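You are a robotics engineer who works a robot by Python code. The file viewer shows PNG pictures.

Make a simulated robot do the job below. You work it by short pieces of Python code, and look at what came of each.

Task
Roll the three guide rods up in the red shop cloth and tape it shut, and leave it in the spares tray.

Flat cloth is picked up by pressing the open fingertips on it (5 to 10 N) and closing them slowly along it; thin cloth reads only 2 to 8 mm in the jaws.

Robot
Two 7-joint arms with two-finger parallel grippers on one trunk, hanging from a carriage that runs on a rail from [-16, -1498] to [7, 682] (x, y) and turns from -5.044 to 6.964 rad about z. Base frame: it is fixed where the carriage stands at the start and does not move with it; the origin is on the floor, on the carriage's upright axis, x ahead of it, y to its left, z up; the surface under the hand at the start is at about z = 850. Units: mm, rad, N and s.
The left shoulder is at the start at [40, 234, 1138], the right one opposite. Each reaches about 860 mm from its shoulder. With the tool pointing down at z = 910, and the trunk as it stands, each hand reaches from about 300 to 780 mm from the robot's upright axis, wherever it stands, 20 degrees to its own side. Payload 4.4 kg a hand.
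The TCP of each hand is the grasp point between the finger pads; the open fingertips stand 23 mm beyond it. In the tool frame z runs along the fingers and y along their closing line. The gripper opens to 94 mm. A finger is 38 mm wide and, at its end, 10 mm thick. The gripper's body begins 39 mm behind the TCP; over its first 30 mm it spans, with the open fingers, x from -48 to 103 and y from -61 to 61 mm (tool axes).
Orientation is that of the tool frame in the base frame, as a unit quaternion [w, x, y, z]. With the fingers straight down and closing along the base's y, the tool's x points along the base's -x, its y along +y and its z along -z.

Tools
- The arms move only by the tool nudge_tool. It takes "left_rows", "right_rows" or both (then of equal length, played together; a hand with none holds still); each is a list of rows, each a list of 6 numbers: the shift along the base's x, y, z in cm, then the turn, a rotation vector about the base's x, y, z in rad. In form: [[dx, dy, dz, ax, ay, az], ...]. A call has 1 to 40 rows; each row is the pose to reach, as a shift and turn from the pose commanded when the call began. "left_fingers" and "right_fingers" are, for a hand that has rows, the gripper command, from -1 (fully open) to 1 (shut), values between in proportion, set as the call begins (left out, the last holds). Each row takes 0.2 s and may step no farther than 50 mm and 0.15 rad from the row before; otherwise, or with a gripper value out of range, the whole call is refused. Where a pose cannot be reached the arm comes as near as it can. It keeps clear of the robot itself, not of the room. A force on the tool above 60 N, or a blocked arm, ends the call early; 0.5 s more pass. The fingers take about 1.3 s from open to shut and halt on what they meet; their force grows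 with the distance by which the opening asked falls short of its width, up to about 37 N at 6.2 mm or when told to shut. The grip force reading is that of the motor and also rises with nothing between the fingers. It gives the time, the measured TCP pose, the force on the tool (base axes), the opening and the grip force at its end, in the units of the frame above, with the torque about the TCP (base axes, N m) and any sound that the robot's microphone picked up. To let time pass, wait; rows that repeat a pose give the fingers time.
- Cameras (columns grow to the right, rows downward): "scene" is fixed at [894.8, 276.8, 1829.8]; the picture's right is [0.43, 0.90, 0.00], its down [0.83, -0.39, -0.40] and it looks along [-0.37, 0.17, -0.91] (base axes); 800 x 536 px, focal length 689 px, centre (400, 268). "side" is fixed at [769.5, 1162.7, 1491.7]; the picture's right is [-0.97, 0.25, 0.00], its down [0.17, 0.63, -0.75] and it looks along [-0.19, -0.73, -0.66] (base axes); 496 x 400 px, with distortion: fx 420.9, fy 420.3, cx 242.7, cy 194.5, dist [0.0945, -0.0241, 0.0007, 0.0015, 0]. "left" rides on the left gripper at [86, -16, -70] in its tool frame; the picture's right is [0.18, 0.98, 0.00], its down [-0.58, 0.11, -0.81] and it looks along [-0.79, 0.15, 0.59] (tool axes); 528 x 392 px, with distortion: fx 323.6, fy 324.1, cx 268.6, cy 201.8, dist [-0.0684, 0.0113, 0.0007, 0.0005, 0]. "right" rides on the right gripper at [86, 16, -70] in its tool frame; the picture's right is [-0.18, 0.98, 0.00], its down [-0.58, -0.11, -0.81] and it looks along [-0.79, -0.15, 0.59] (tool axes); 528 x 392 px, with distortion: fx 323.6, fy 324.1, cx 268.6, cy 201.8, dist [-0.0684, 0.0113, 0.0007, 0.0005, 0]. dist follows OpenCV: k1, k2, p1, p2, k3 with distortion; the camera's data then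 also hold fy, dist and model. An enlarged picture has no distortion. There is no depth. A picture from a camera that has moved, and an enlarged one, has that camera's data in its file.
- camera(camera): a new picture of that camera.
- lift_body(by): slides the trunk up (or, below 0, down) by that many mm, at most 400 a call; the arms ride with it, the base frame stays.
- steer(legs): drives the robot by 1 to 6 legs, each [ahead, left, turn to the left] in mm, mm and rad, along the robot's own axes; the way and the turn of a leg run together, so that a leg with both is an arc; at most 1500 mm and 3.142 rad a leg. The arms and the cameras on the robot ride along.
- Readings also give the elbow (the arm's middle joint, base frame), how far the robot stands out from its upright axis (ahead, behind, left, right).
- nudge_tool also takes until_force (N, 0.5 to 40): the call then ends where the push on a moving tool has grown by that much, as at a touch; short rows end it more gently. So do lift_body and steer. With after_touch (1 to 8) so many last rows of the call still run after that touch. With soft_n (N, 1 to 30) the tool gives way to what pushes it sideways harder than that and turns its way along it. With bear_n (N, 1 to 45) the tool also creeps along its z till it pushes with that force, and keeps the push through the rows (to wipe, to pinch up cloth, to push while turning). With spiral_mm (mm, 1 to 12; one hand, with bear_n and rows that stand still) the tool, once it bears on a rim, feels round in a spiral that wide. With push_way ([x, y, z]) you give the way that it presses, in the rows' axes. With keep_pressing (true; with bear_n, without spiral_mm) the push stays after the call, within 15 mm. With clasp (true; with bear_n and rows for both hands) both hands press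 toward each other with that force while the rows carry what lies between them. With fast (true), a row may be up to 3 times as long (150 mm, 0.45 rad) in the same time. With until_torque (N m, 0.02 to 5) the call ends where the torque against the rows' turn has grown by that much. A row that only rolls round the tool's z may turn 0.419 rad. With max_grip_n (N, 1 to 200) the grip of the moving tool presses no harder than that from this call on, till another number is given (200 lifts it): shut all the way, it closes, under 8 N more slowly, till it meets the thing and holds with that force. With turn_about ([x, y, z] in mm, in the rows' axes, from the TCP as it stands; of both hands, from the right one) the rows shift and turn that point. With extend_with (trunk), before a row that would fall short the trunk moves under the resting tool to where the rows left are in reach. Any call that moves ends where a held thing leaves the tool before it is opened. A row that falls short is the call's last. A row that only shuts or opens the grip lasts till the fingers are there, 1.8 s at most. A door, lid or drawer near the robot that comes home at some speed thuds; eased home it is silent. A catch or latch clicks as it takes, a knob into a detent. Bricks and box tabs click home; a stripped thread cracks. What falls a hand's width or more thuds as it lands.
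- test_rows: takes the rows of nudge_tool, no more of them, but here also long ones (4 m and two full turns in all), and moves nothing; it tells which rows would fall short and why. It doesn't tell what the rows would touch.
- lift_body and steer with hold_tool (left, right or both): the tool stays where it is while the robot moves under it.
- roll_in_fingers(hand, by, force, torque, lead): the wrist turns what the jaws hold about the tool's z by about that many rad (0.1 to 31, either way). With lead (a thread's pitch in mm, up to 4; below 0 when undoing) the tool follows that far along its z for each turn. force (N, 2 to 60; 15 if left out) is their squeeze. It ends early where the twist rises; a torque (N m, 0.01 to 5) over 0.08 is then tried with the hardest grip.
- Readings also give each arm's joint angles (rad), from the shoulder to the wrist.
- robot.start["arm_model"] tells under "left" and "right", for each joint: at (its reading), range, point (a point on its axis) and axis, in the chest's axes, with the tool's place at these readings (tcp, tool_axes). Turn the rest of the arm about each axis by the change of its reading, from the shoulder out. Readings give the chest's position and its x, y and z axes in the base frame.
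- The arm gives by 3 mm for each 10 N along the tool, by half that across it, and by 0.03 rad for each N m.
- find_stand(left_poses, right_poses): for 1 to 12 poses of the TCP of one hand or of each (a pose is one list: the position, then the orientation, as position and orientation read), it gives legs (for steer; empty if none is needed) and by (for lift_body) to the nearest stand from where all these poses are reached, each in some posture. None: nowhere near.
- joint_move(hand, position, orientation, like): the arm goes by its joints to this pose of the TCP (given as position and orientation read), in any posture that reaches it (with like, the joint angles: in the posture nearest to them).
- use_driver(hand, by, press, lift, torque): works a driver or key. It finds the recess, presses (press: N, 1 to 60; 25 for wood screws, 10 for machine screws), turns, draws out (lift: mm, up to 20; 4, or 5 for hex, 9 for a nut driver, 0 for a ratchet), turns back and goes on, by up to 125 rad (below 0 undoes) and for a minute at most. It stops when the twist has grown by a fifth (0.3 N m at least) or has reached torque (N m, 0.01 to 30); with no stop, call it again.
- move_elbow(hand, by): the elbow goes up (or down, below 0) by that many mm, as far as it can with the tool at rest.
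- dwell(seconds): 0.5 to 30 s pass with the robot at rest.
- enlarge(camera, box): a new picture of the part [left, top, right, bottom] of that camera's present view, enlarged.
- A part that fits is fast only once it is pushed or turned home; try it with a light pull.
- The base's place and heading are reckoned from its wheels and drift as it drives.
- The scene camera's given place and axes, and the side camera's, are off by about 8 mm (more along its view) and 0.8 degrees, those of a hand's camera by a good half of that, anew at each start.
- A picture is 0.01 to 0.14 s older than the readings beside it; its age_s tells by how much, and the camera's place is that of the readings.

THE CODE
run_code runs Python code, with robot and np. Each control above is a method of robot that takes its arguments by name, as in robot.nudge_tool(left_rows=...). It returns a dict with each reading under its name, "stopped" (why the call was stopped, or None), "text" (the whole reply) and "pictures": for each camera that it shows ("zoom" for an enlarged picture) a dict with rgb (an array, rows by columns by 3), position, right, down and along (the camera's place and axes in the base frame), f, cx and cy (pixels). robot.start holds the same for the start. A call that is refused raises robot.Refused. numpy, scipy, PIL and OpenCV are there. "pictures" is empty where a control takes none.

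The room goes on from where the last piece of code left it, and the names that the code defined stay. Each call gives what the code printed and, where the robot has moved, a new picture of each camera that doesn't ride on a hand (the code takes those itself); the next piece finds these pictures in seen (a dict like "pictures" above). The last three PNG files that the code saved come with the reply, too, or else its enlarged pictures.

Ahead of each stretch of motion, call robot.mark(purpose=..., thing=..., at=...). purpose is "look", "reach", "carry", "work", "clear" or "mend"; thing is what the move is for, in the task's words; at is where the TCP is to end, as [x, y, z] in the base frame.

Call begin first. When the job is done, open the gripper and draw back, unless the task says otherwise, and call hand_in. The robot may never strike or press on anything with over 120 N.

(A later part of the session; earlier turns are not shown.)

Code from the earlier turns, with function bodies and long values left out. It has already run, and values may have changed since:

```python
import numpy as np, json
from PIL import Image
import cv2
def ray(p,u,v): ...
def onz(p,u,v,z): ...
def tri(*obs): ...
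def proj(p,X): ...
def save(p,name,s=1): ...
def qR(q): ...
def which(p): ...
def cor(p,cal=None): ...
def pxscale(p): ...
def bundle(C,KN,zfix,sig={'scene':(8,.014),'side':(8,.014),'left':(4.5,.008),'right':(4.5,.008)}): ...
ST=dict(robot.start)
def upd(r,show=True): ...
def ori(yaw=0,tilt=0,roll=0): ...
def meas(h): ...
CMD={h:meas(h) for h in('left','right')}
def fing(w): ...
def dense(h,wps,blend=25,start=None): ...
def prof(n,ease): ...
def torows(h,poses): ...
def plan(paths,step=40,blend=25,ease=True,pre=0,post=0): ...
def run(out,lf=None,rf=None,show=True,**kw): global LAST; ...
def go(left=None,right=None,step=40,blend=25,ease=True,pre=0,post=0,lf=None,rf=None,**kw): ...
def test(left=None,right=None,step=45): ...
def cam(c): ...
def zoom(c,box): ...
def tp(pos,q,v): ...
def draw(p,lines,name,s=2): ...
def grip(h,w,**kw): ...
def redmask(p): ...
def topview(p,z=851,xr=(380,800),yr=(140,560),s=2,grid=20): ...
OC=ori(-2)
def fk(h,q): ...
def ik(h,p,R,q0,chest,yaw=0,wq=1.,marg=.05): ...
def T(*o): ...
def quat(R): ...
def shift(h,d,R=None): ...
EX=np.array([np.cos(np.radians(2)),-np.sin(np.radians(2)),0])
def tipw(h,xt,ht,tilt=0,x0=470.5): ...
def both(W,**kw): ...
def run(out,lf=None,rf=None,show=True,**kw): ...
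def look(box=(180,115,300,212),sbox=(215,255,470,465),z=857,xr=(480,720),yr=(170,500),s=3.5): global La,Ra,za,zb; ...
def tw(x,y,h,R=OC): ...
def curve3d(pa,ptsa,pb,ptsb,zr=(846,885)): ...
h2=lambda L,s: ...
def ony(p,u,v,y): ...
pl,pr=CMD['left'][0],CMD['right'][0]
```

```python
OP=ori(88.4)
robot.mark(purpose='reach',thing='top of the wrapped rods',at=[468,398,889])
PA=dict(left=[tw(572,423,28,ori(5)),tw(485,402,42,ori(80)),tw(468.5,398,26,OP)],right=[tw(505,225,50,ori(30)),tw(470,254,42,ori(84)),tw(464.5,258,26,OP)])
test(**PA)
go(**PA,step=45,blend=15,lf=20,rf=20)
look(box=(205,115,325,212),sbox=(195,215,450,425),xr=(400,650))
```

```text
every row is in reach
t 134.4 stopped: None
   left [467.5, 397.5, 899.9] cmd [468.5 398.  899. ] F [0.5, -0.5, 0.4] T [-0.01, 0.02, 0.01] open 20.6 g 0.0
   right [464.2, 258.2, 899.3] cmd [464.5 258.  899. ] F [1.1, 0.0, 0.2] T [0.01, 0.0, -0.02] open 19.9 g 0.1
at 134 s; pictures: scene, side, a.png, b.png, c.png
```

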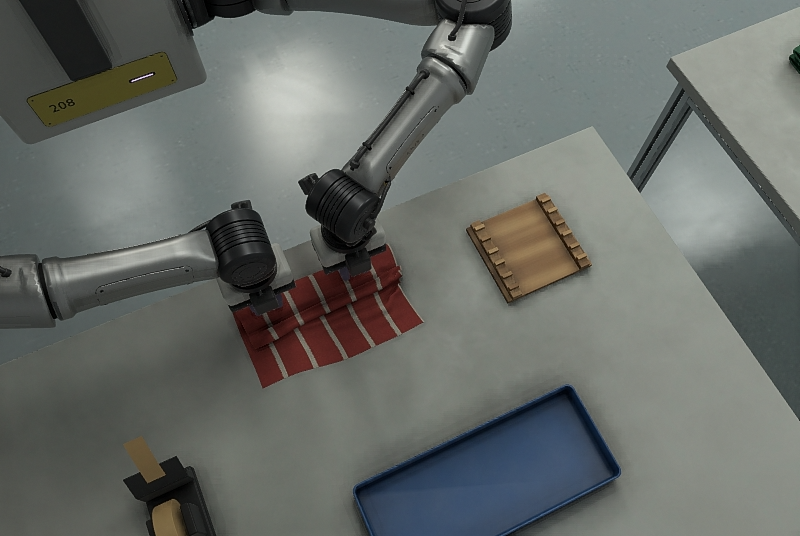

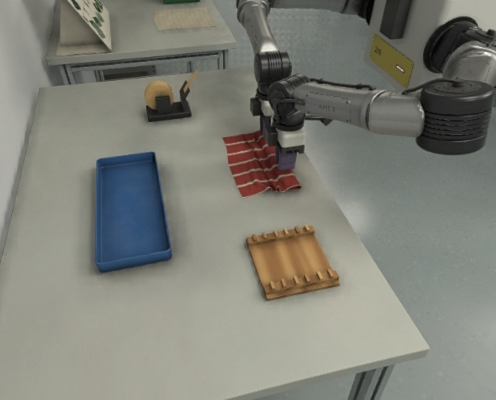

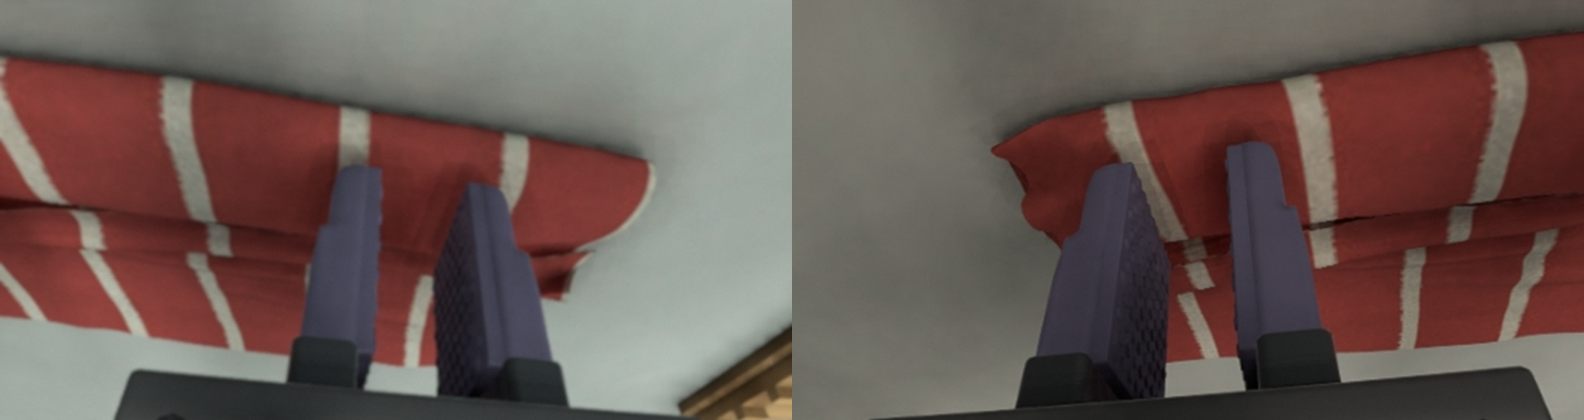

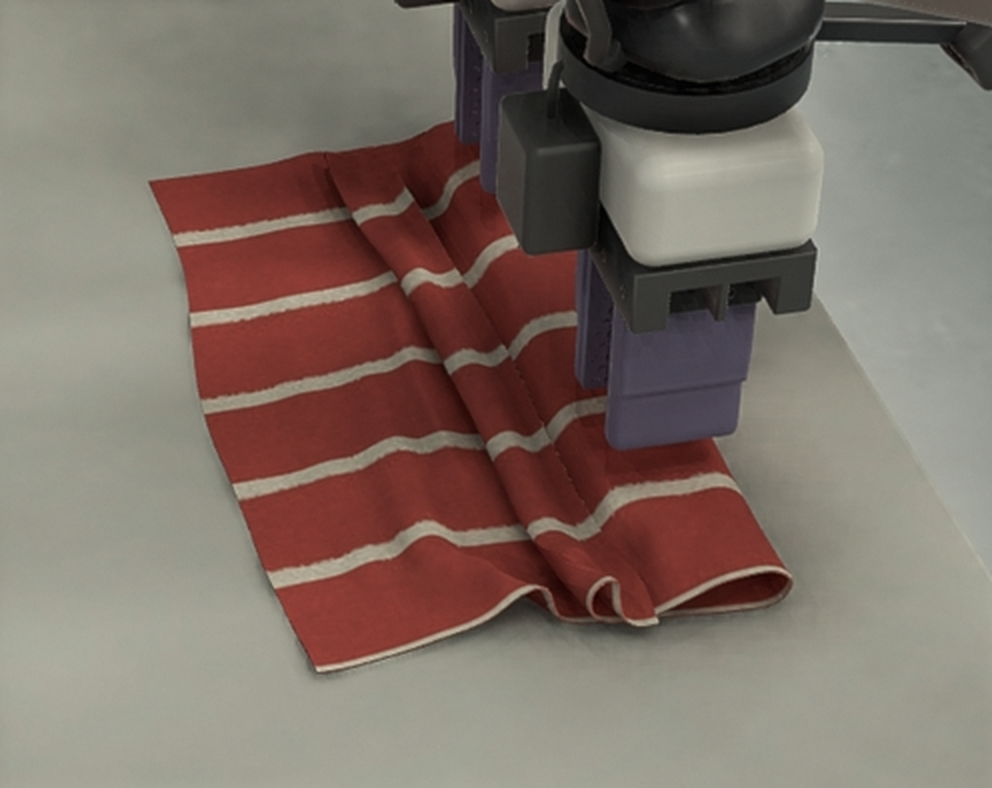

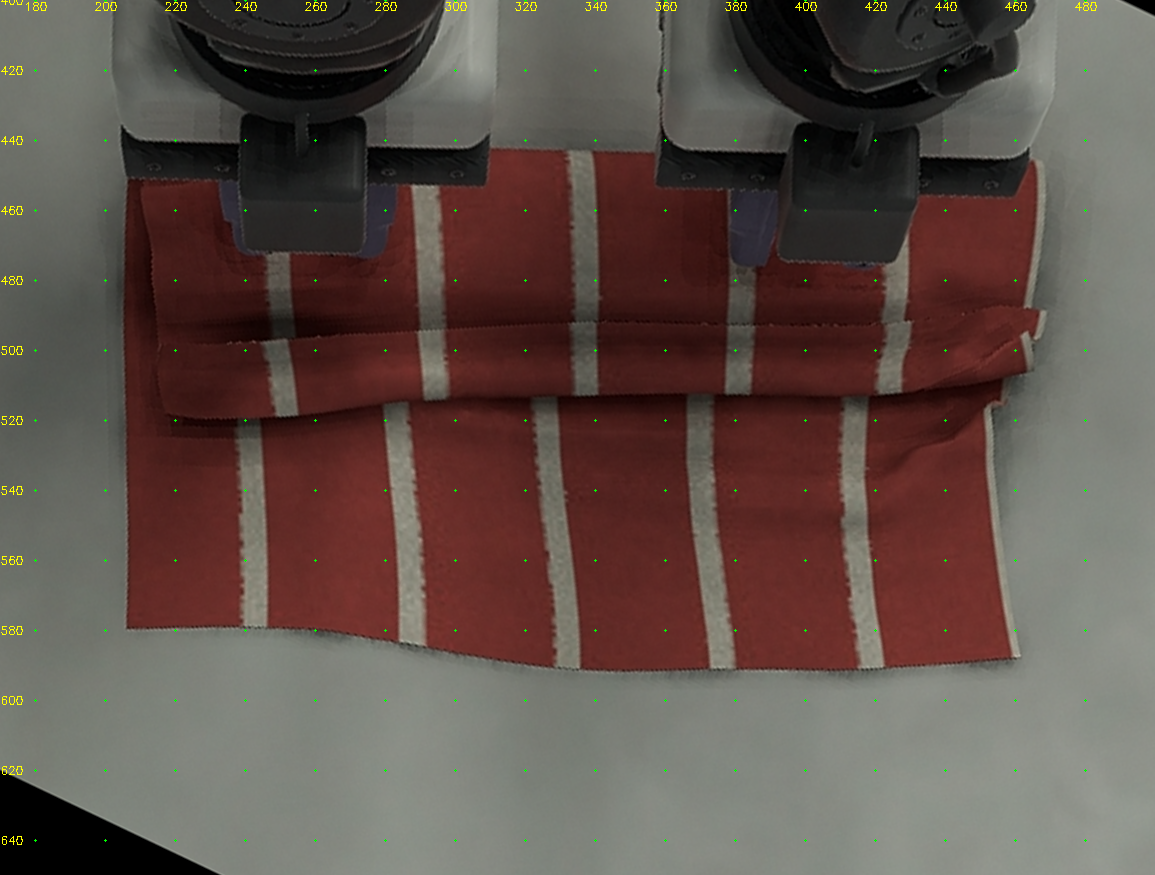

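```python
robot.mark(purpose='work',thing='roll the rods up in the red shop cloth',at=[524,396,889])
go(left=shift('left',[0,0,-7.5]),right=shift('right',[0,0,-7.5]),step=3,ease=False)
go(left=shift('left',[0,0,-.3]),right=shift('right',[0,0,-.3]),post=3,bear_n=4)
assert min(ST['left_position'][2],ST['right_position'][2])>885
go(left=shift('left',EX*30),right=shift('right',EX*30),step=5,ease=False,bear_n=4)
look(box=(205,115,325,212),sbox=(195,215,450,425),xr=(400,650))
```

```text
t 135.5 stopped: None
   left [466.3, 397.0, 891.2] cmd [468.5 398.  891.5] F [0.1, -0.1, 0.3] T [0.01, 0.01, -0.02] open 20.6 g 0.1
   right [464.5, 258.2, 892.7] cmd [464.5 258.  891.5] F [-1.0, -0.2, -0.5] T [-0.01, 0.0, -0.02] open 19.9 g 0.1
t 136.5 stopped: None
   left [467.4, 398.1, 887.0] cmd [467.4 398.1 887. ] F [-0.1, 0.1, 5.1] T [0.0, -0.01, -0.02] open 20.6 g 0.1
   right [465.2, 259.4, 888.4] cmd [465.2 259.4 888.4] F [0.5, -0.2, 5.1] T [-0.07, 0.03, 0.04] open 19.9 g 0.0
t 137.4 stopped: stopped in row 3 (right hand): the force on the tool passed its limit at 85 N (the readings are from after the stop); the commanded pose is now the measured one
   left [470.0, 397.7, 887.2] cmd [470.  397.7 887.2] F [-0.5, 0.6, -0.1] T [0.04, -0.02, 0.0] open 20.6 g 0.1
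   right [467.4, 259.4, 888.8] cmd [467.4 259.4 888.8] F [-0.1, 0.5, -0.4] T [-0.01, -0.03, -0.03] open 19.9 g 0.1
Traceback (most recent call last):
  File "code68", line 6, in <module>
    go(left=shift('left',EX*30),right=shift('right',EX*30),step=5,ease=False,bear_n=4)
    ~~^^^^^^^^^^^^^^^^^^^^^^^^^^^^^^^^^^^^^^^^^^^^^^^^^^^^^^^^^^^^^^^^^^^^^^^^^^^^^^^^
  File "code8", line 50, in go
    return run(plan({h:w for h,w in(('left',left),('right',right)) if w},step,blend,ease,pre,post),lf,rf,**kw)
  File "code40", line 12, in run
    raise RuntimeError('stopped or short: '+r['text'][-400:])
RuntimeError: stopped or short: bot x, y, heading: [0.5, 165.0, -0.002]
stands out: [519.0, 94.0, 579.0, 299.0]
chest position: [0.7, 165.2, 1082.2]
chest axes: [[1.0, -0.0022, -0.0003], [0.0022, 1.0, 0.0001], [0.0003, -0.0001, 1.0]]
stops so far: 2, the hardest at 100 N
stopped in row 3 (right hand): the force on the tool passed its limit at 85 N (the readings are from after the stop); the commanded pose is now the measured one
at 137 s; hardest force stop 85 N; pictures: scene, side
```

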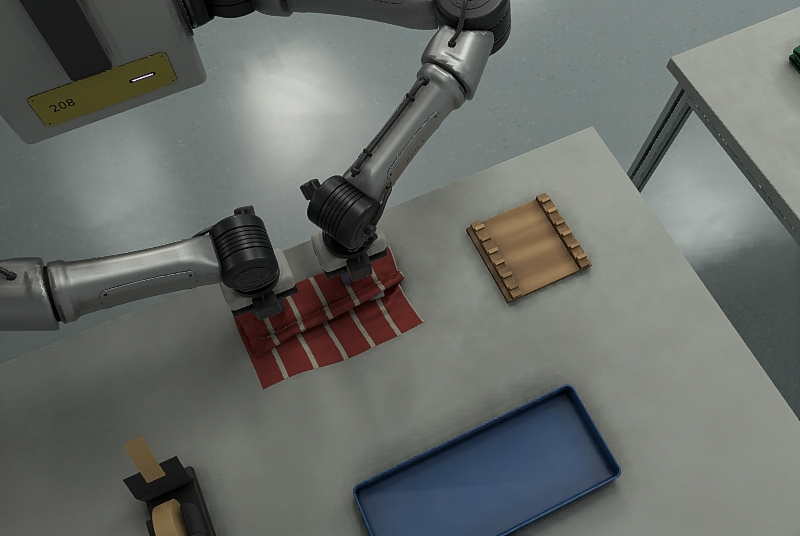

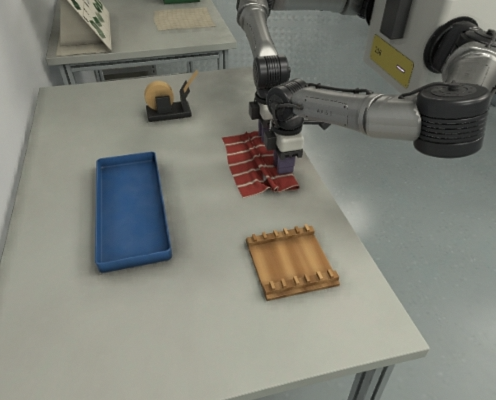

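```python
look(box=(235,125,325,197),sbox=(195,215,450,425),xr=(400,650))
```

```text
at 138 s; pictures: a.png, b.png, c.png
```

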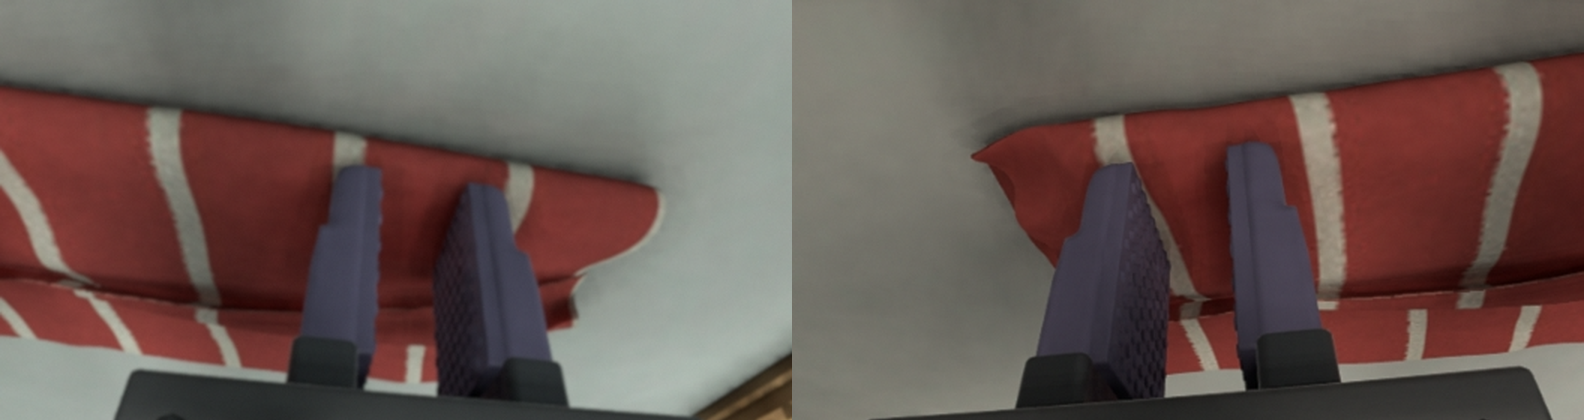

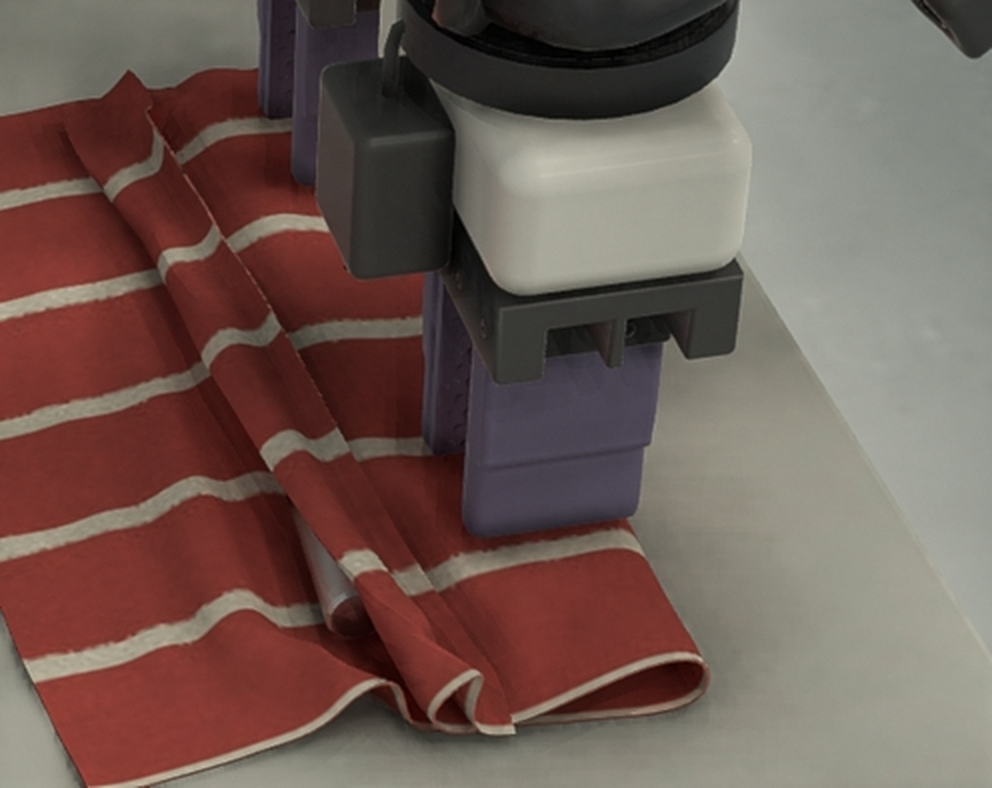

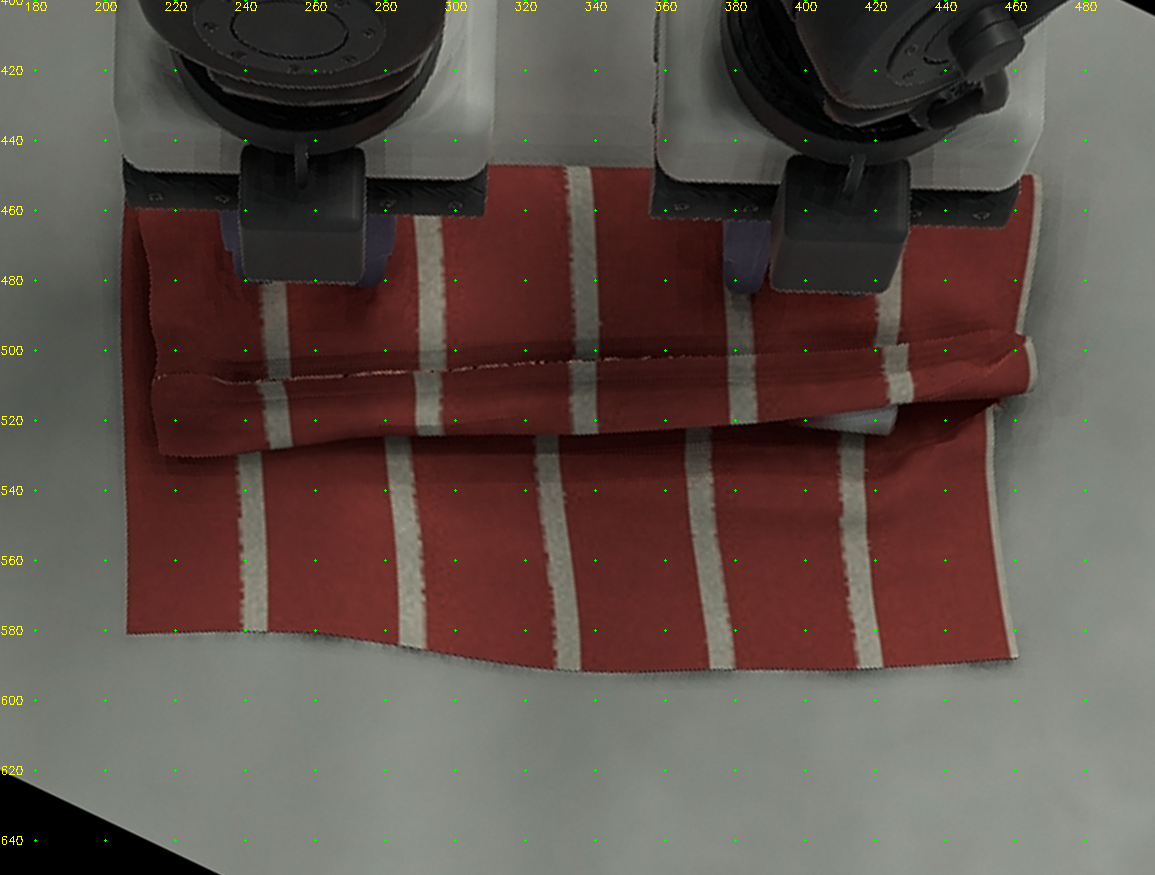

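```python
robot.mark(purpose='mend',thing='flap of the red shop cloth',at=[506,452,905])
for h in CMD: CMD[h]=meas(h)
PA=dict(left=[tw(470,398,24,OP),tw(485,420,48,ori(55)),tw(507,453,40,OC)],right=[tw(467.4,259.4,25,OP),tw(480,240,48,ori(55)),tw(522,212,42,OC)])
test(**PA)
go(**PA,step=42,blend=8,lf=34,rf=34)
look(box=(225,120,325,200),sbox=(195,215,450,425),xr=(400,650))
```

```text
every row is in reach
t 141.6 stopped: None
   left [506.8, 452.8, 914.5] cmd [507. 453. 913.] F [-0.1, 0.8, 0.5] T [-0.03, 0.02, 0.02] open 34.3 g 0.0
   right [521.9, 211.5, 916.6] cmd [522. 212. 915.] F [0.8, 0.2, -0.7] T [-0.02, -0.02, 0.0] open 34.0 g 0.1
at 142 s; pictures: scene, side, a.png, b.png, c.png
```

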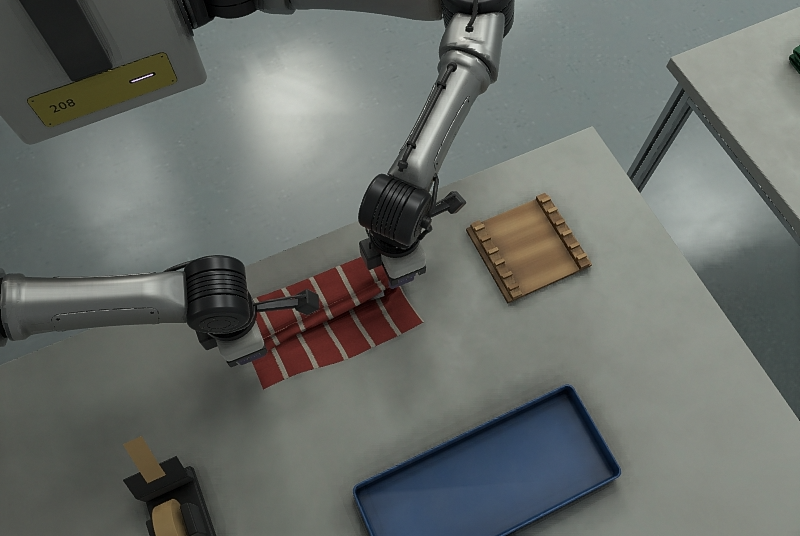

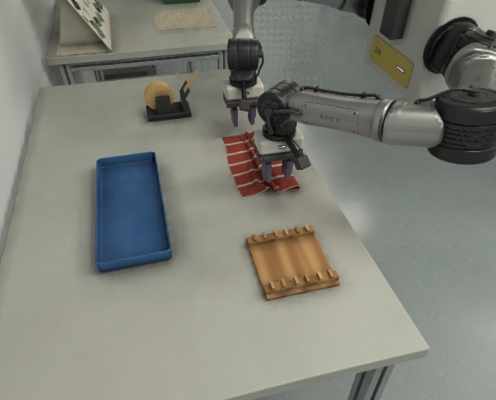

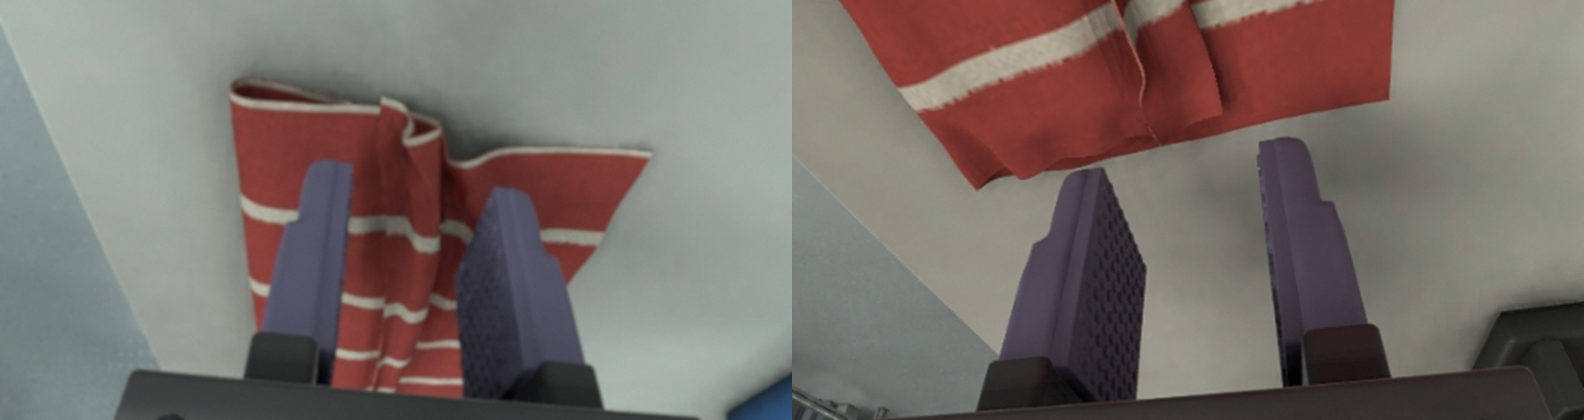

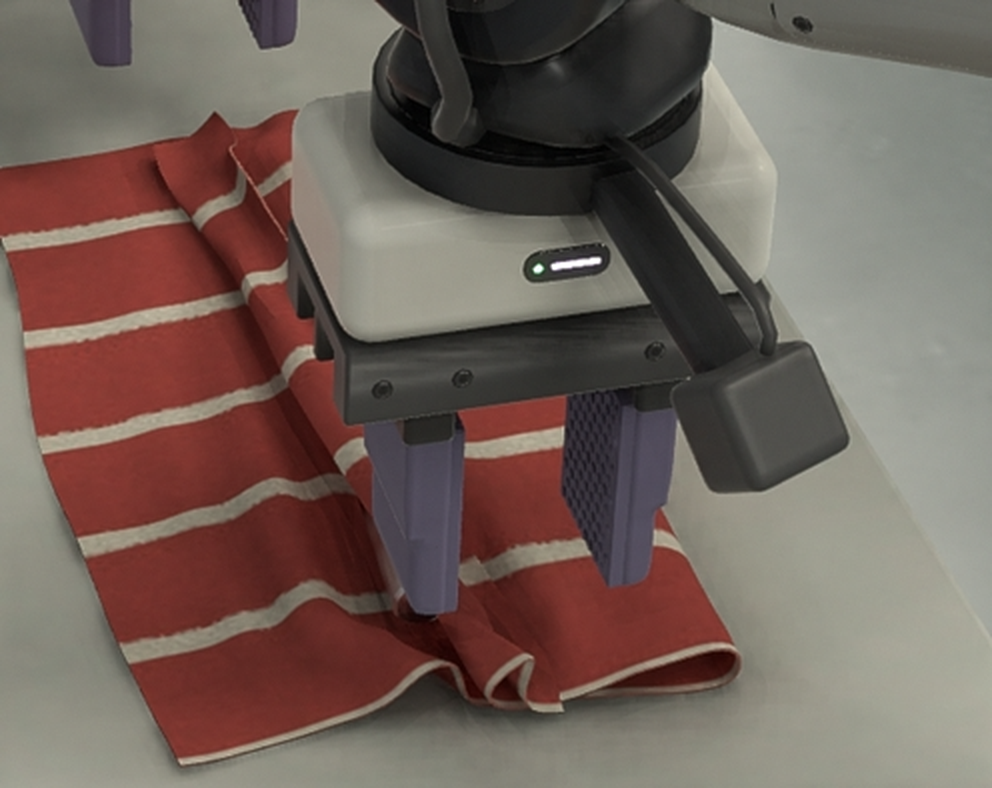

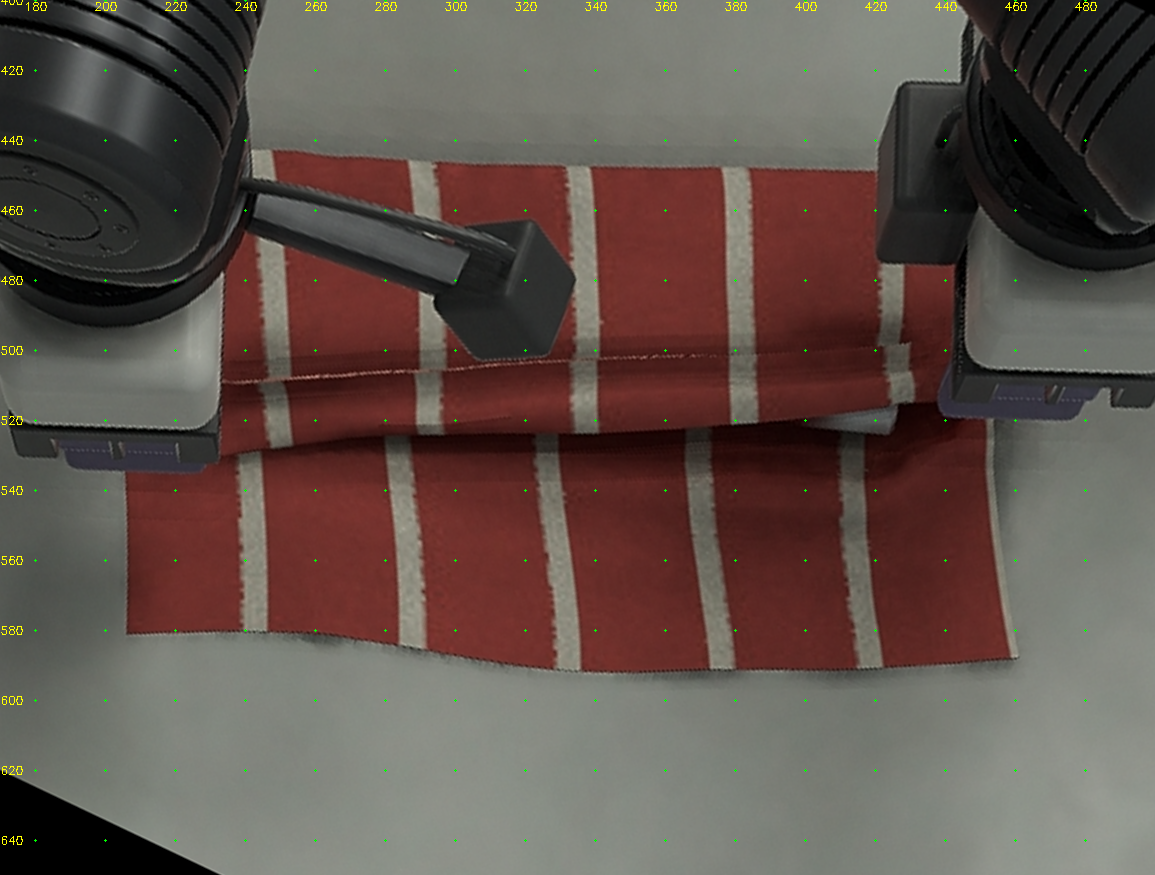

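```python
look(box=(225,120,325,200),sbox=(195,215,450,425),xr=(400,650))
print(meas('left'),meas('right'))
```

```text
(array([506.8, 452.8, 914.5]), Rotation.from_matrix(array([[ 0.03394517,  0.999415  , -0.00417002],
                            [ 0.999415  , -0.03392717,  0.00431402],
                            [ 0.00417002, -0.00431402, -0.999982  ]]))) (array([521.9, 211.5, 916.6]), Rotation.from_matrix(array([[ 0.03675949,  0.99931503,  0.00426783],
                            [ 0.99932303, -0.03676549,  0.00133595],
                            [ 0.00149194,  0.00421583, -0.99999   ]])))
at 142 s; pictures: a.png, b.png, c.png
```

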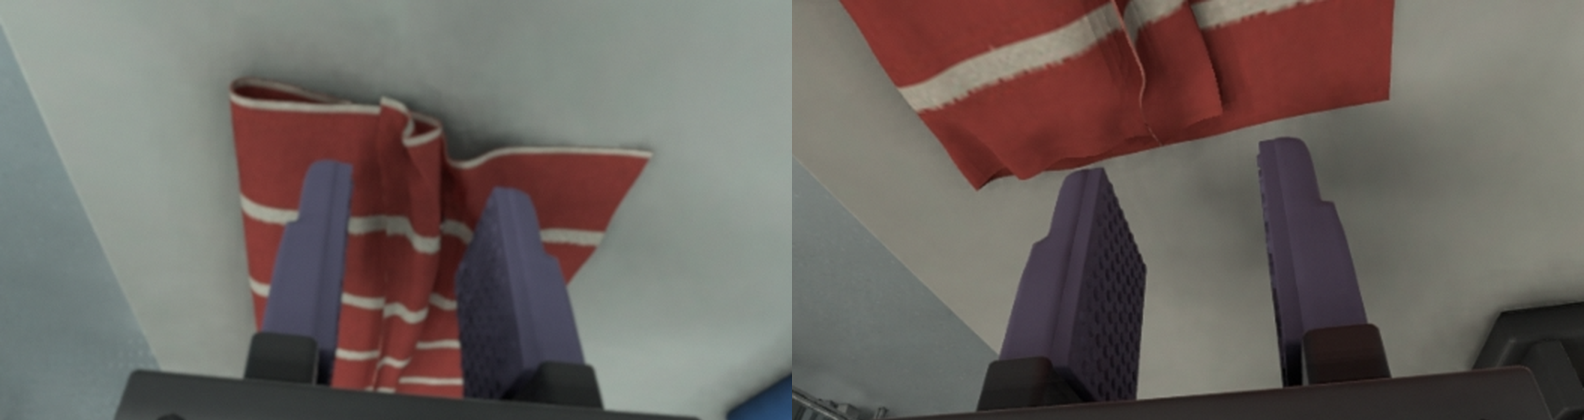

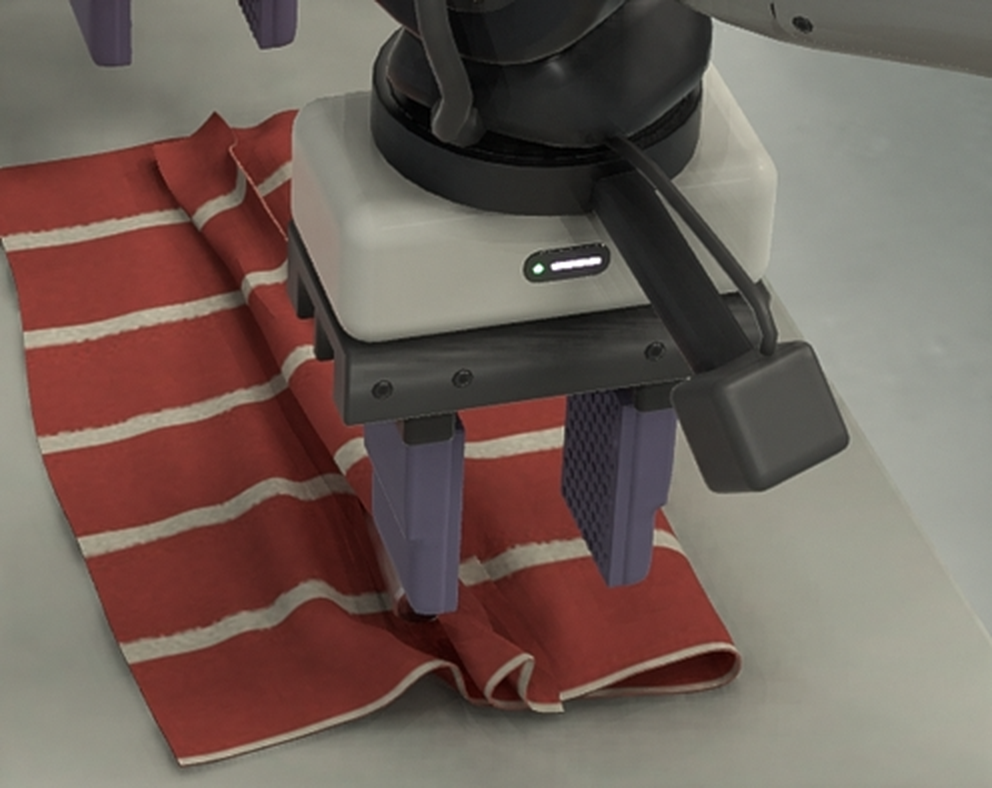

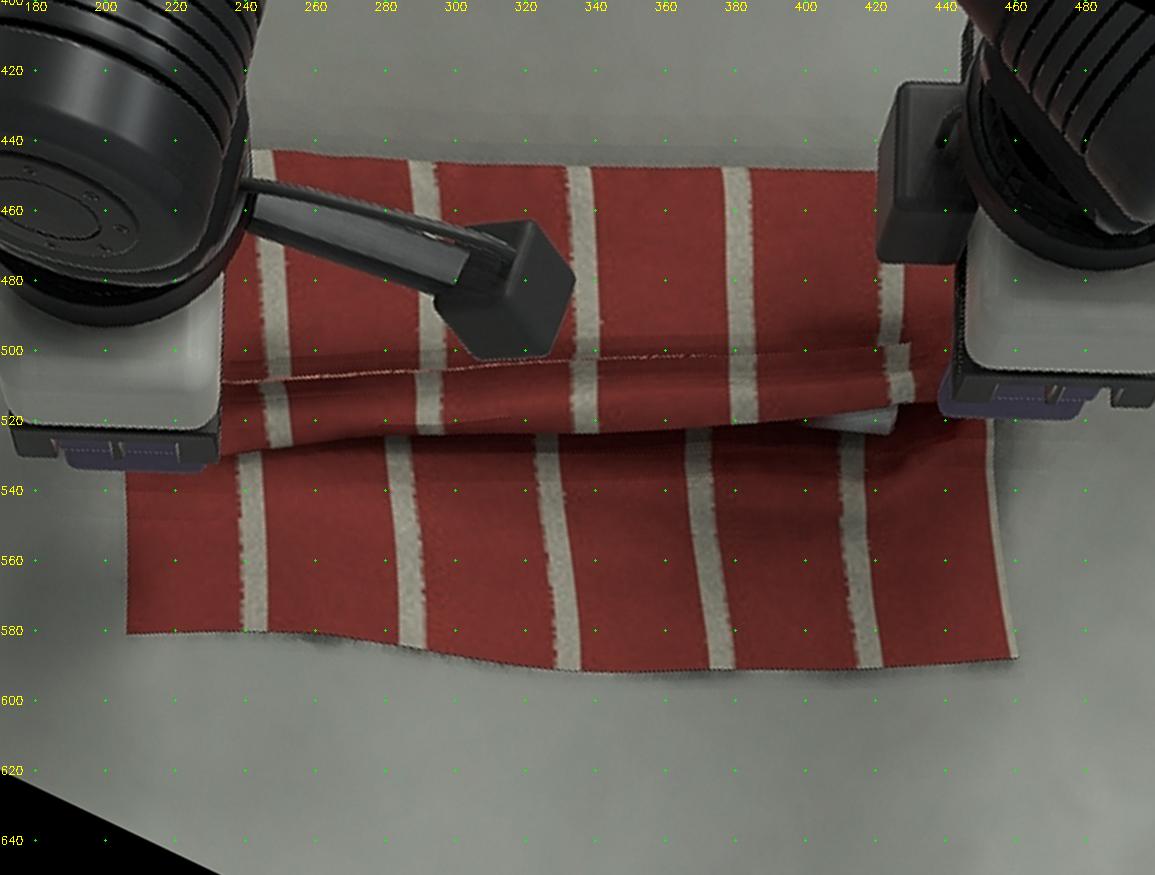

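```python
ch=np.array(LAST['chest position'])
for h,y in (('left',410),('right',242)):
    q=np.array(LAST[h+'_joint angles'])
    for t in (0,-10,0,15,30,45,55,62):
        R=ori(-2,t);p,_=tw(490,y,12,R)
        q,e=ik(h,p,R,q,ch,wq=3)
        print(h,t,q.round(2),round(e,1),(fk(h,q)[2][3]+ch).round())
test(left=[tw(490,410,12,ori(-2,0)),tw(500,410,20,ori(-2,58))],right=[tw(490,242,12,ori(-2,0)),tw(500,242,20,ori(-2,58))])
zl=zoom('left',(200,30,340,135));zr=zoom('right',(170,0,330,120));zs=zoom('side',(235,125,305,195))
save(zl,'a.png',1.6);save(zr,'b.png',1.6);save(zs,'c.png',2.2)
```

```text
left 0 [ 1.74  0.88 -1.89  1.94  1.6  -1.35 -0.57] 0.0 [ 301.  668. 1116.]
left -10 [ 1.74  0.93 -1.9   2.05  1.41 -1.28 -0.46] 0.0 [ 287.  681. 1113.]
left 0 [ 1.73  0.88 -1.88  1.94  1.6  -1.36 -0.57] 0.0 [ 301.  669. 1114.]
left 15 [ 1.7   0.8  -1.87  1.75  1.83 -1.52 -0.7 ] 0.0 [ 323.  646. 1109.]
left 30 [ 1.65  0.71 -1.87  1.55  2.01 -1.71 -0.8 ] 0.0 [ 345.  619. 1098.]
left 45 [ 1.6   0.61 -1.88  1.35  2.15 -1.91 -0.87] 0.0 [ 365.  590. 1081.]
left 55 [ 1.66  0.51 -2.11  1.22  2.35 -1.96 -0.99] 0.1 [ 382.  557. 1096.]
left 62 [ 1.75  0.36 -2.45  1.13  2.6  -1.96 -1.17] 0.1 [ 398.  512. 1122.]
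right 0 [ 1.76  0.06 -1.9   1.54 -1.37  1.26 -0.12] 0.0 [ 413.  -62. 1141.]
right -10 [ 1.8   0.05 -1.95  1.65 -1.54  1.2   0.05] 0.0 [ 410.  -60. 1157.]
right 0 [ 1.74  0.06 -1.89  1.54 -1.38  1.27 -0.11] 0.0 [ 413.  -63. 1137.]
right 15 [ 1.66  0.04 -1.82  1.35 -1.18  1.43 -0.3 ] 0.0 [ 416.  -56. 1106.]
right 30 [ 1.57 -0.   -1.76  1.13 -1.01  1.62 -0.44] 0.0 [ 416.  -38. 1076.]
right 45 [ 1.49 -0.08 -1.72  0.87 -0.88  1.84 -0.54] 0.0 [ 410.   -7. 1046.]
right 55 [ 1.49 -0.18 -1.9   0.66 -0.64  1.96 -0.66] 0.2 [ 403.   26. 1043.]
right 62 [ 1.61 -0.29 -2.5   0.62 -0.03  1.96 -0.87] 10.4 [ 395.   56. 1071.]
every row is in reach
at 142 s; pictures: scene, side, a.png, b.png, c.png
```

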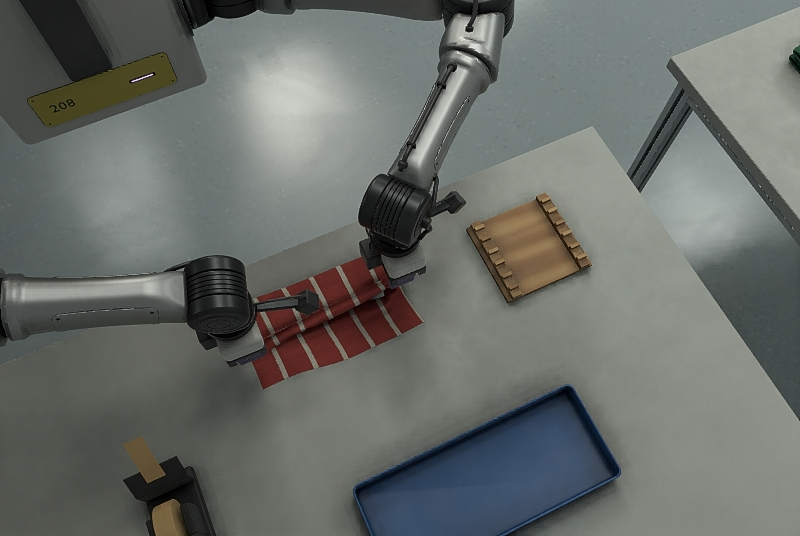

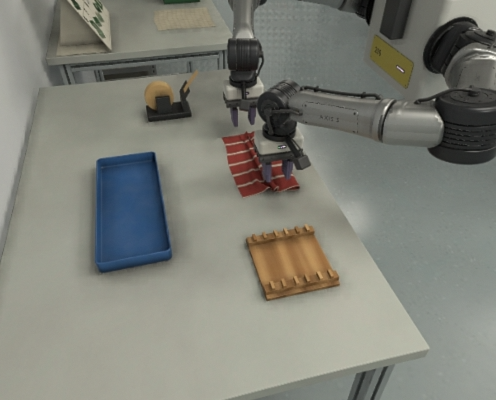

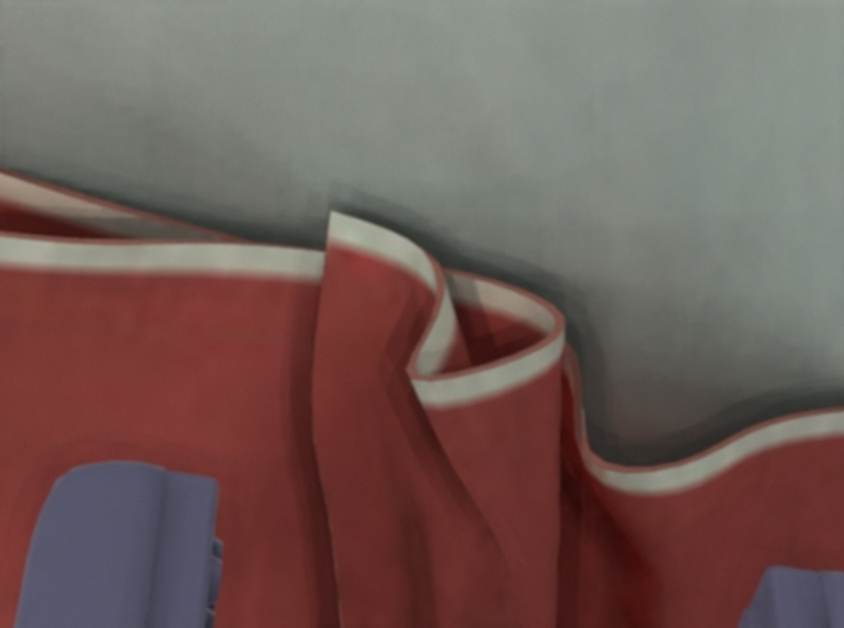

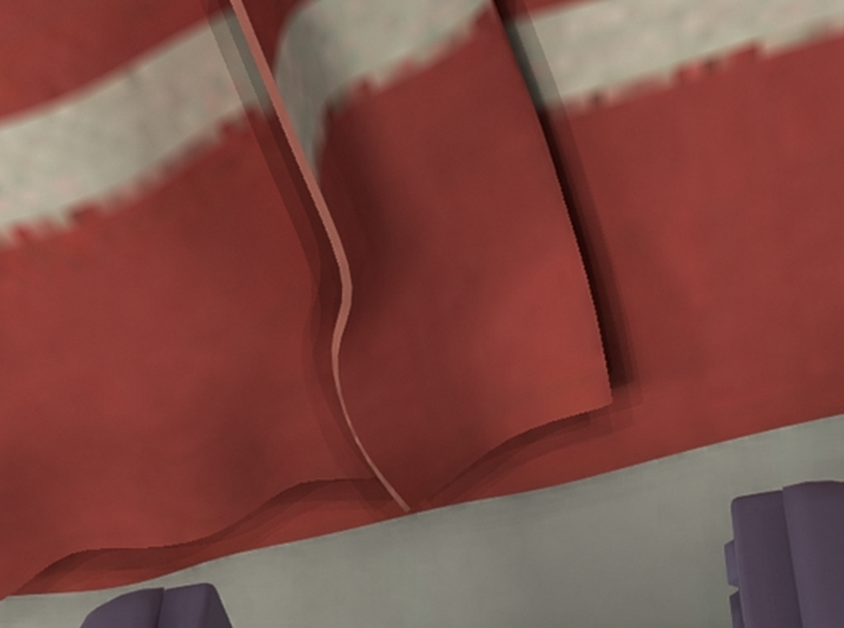

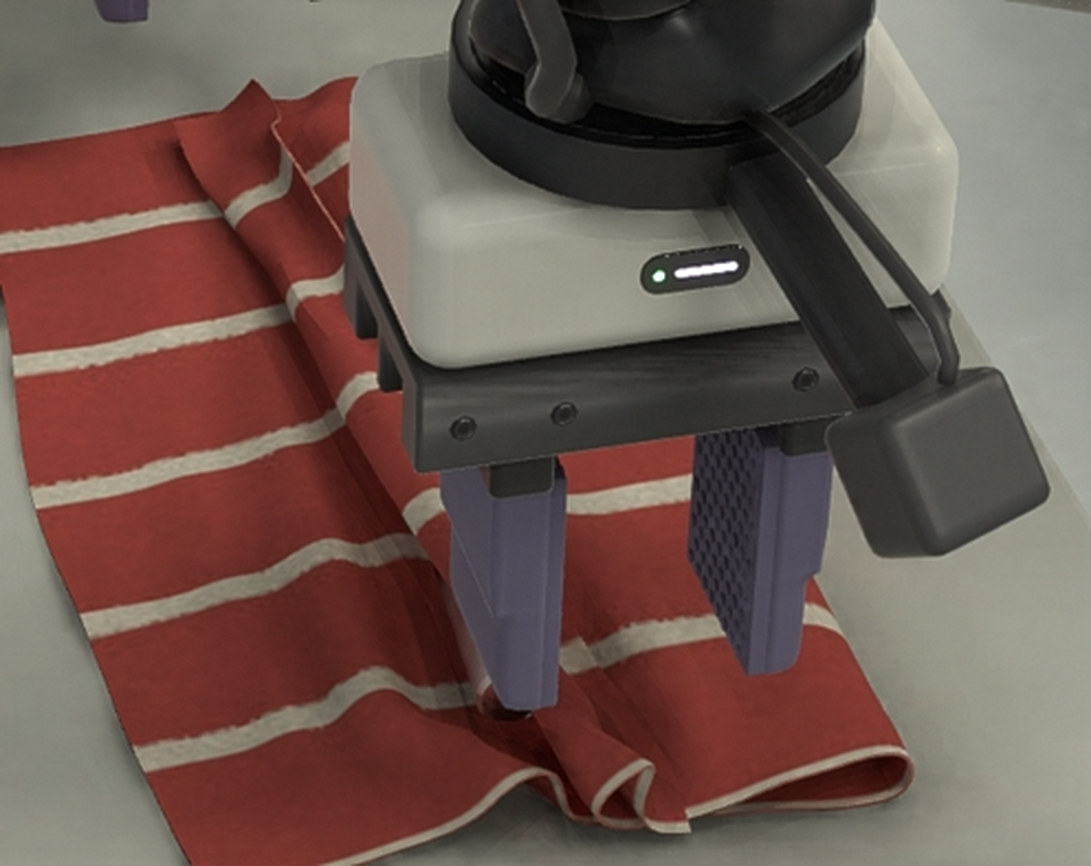

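```python
for n,a,b in (('L corner',(331,211),(690,830)),('L peak',(412,375),(648,762)),('L front',(563,325),(596,810)),('L base valley',(610,480),(570,812))):
    print(n,T((zl,a[0]/1.6,a[1]/1.6),(zs,b[0]/2.2,b[1]/2.2)))
for n,a,b in (('R tab',(410,510),(252,80)),('R fold',(610,403),(176,120)),('R edge mid',(345,290),(277,118)),('R edge stripe',(300,160),(290,152))):
    print(n,T((zr,a[0]/1.6,a[1]/1.6),(zs,b[0]/2.2,b[1]/2.2)))
print(CMD)
```

```text
L corner (array([495.6, 465.5, 853. ]), [1.1, 1.1])
L peak (array([503. , 462. , 867.9]), [0.4, 0.4])
L front (array([513.8, 463.9, 860.7]), [1.1, 1.1])
L base valley (array([518.6, 455. , 859.2]), [5.8, 5.8])
R tab (array([512.5, 213.6, 863.8]), [0.6, 0.6])
R fold (array([530.9, 216.8, 858.6]), [0.8, 0.8])
R edge mid (array([513.6, 236.1, 868.1]), [1.1, 1.1])
R edge stripe (array([512.7, 244.2, 864.4]), [1.0, 1.0])
{'left': (array([507., 453., 913.]), Rotation.from_matrix(array([[ 0.0348995 ,  0.99939083,  0.        ],
                            [ 0.99939083, -0.0348995 ,  0.        ],
                            [ 0.        ,  0.        , -1.        ]]))), 'right': (array([522., 212., 915.]), Rotation.from_matrix(array([[ 0.0348995 ,  0.99939083,  0.        ],
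                            [ 0.99939083, -0.0348995 ,  0.        ],
                            [ 0.        ,  0.        , -1.        ]])))}
at 142 s; pictures: none, as the robot has not moved
```

```python
zr2=zoom('right',(20,0,320,140))
def enh(im,lo=2,hi=98):
    g=im[...,0].astype(float);m=(im[...,0]>1.5*im[...,1].astype(float))
    a,b=np.percentile(g[m],[lo,hi]);return np.clip((cv2.GaussianBlur(g,(0,0),1.5)-a)/(b-a)*255,0,255).astype('uint8')
tv=topview(zr2,z=862,xr=(420,560),yr=(195,300),s=6,grid=10)
e=enh(tv);Image.fromarray(np.hstack([tv,np.dstack([e]*3)])).save('a.png')
za2=zoom('scene',(235,255,425,385));tv=topview(za2,z=864,xr=(430,550),yr=(220,450),s=6,grid=10)
e=enh(tv);Image.fromarray(e).save('b.png')
```

```text
at 142 s; pictures: a.png, b.png
```

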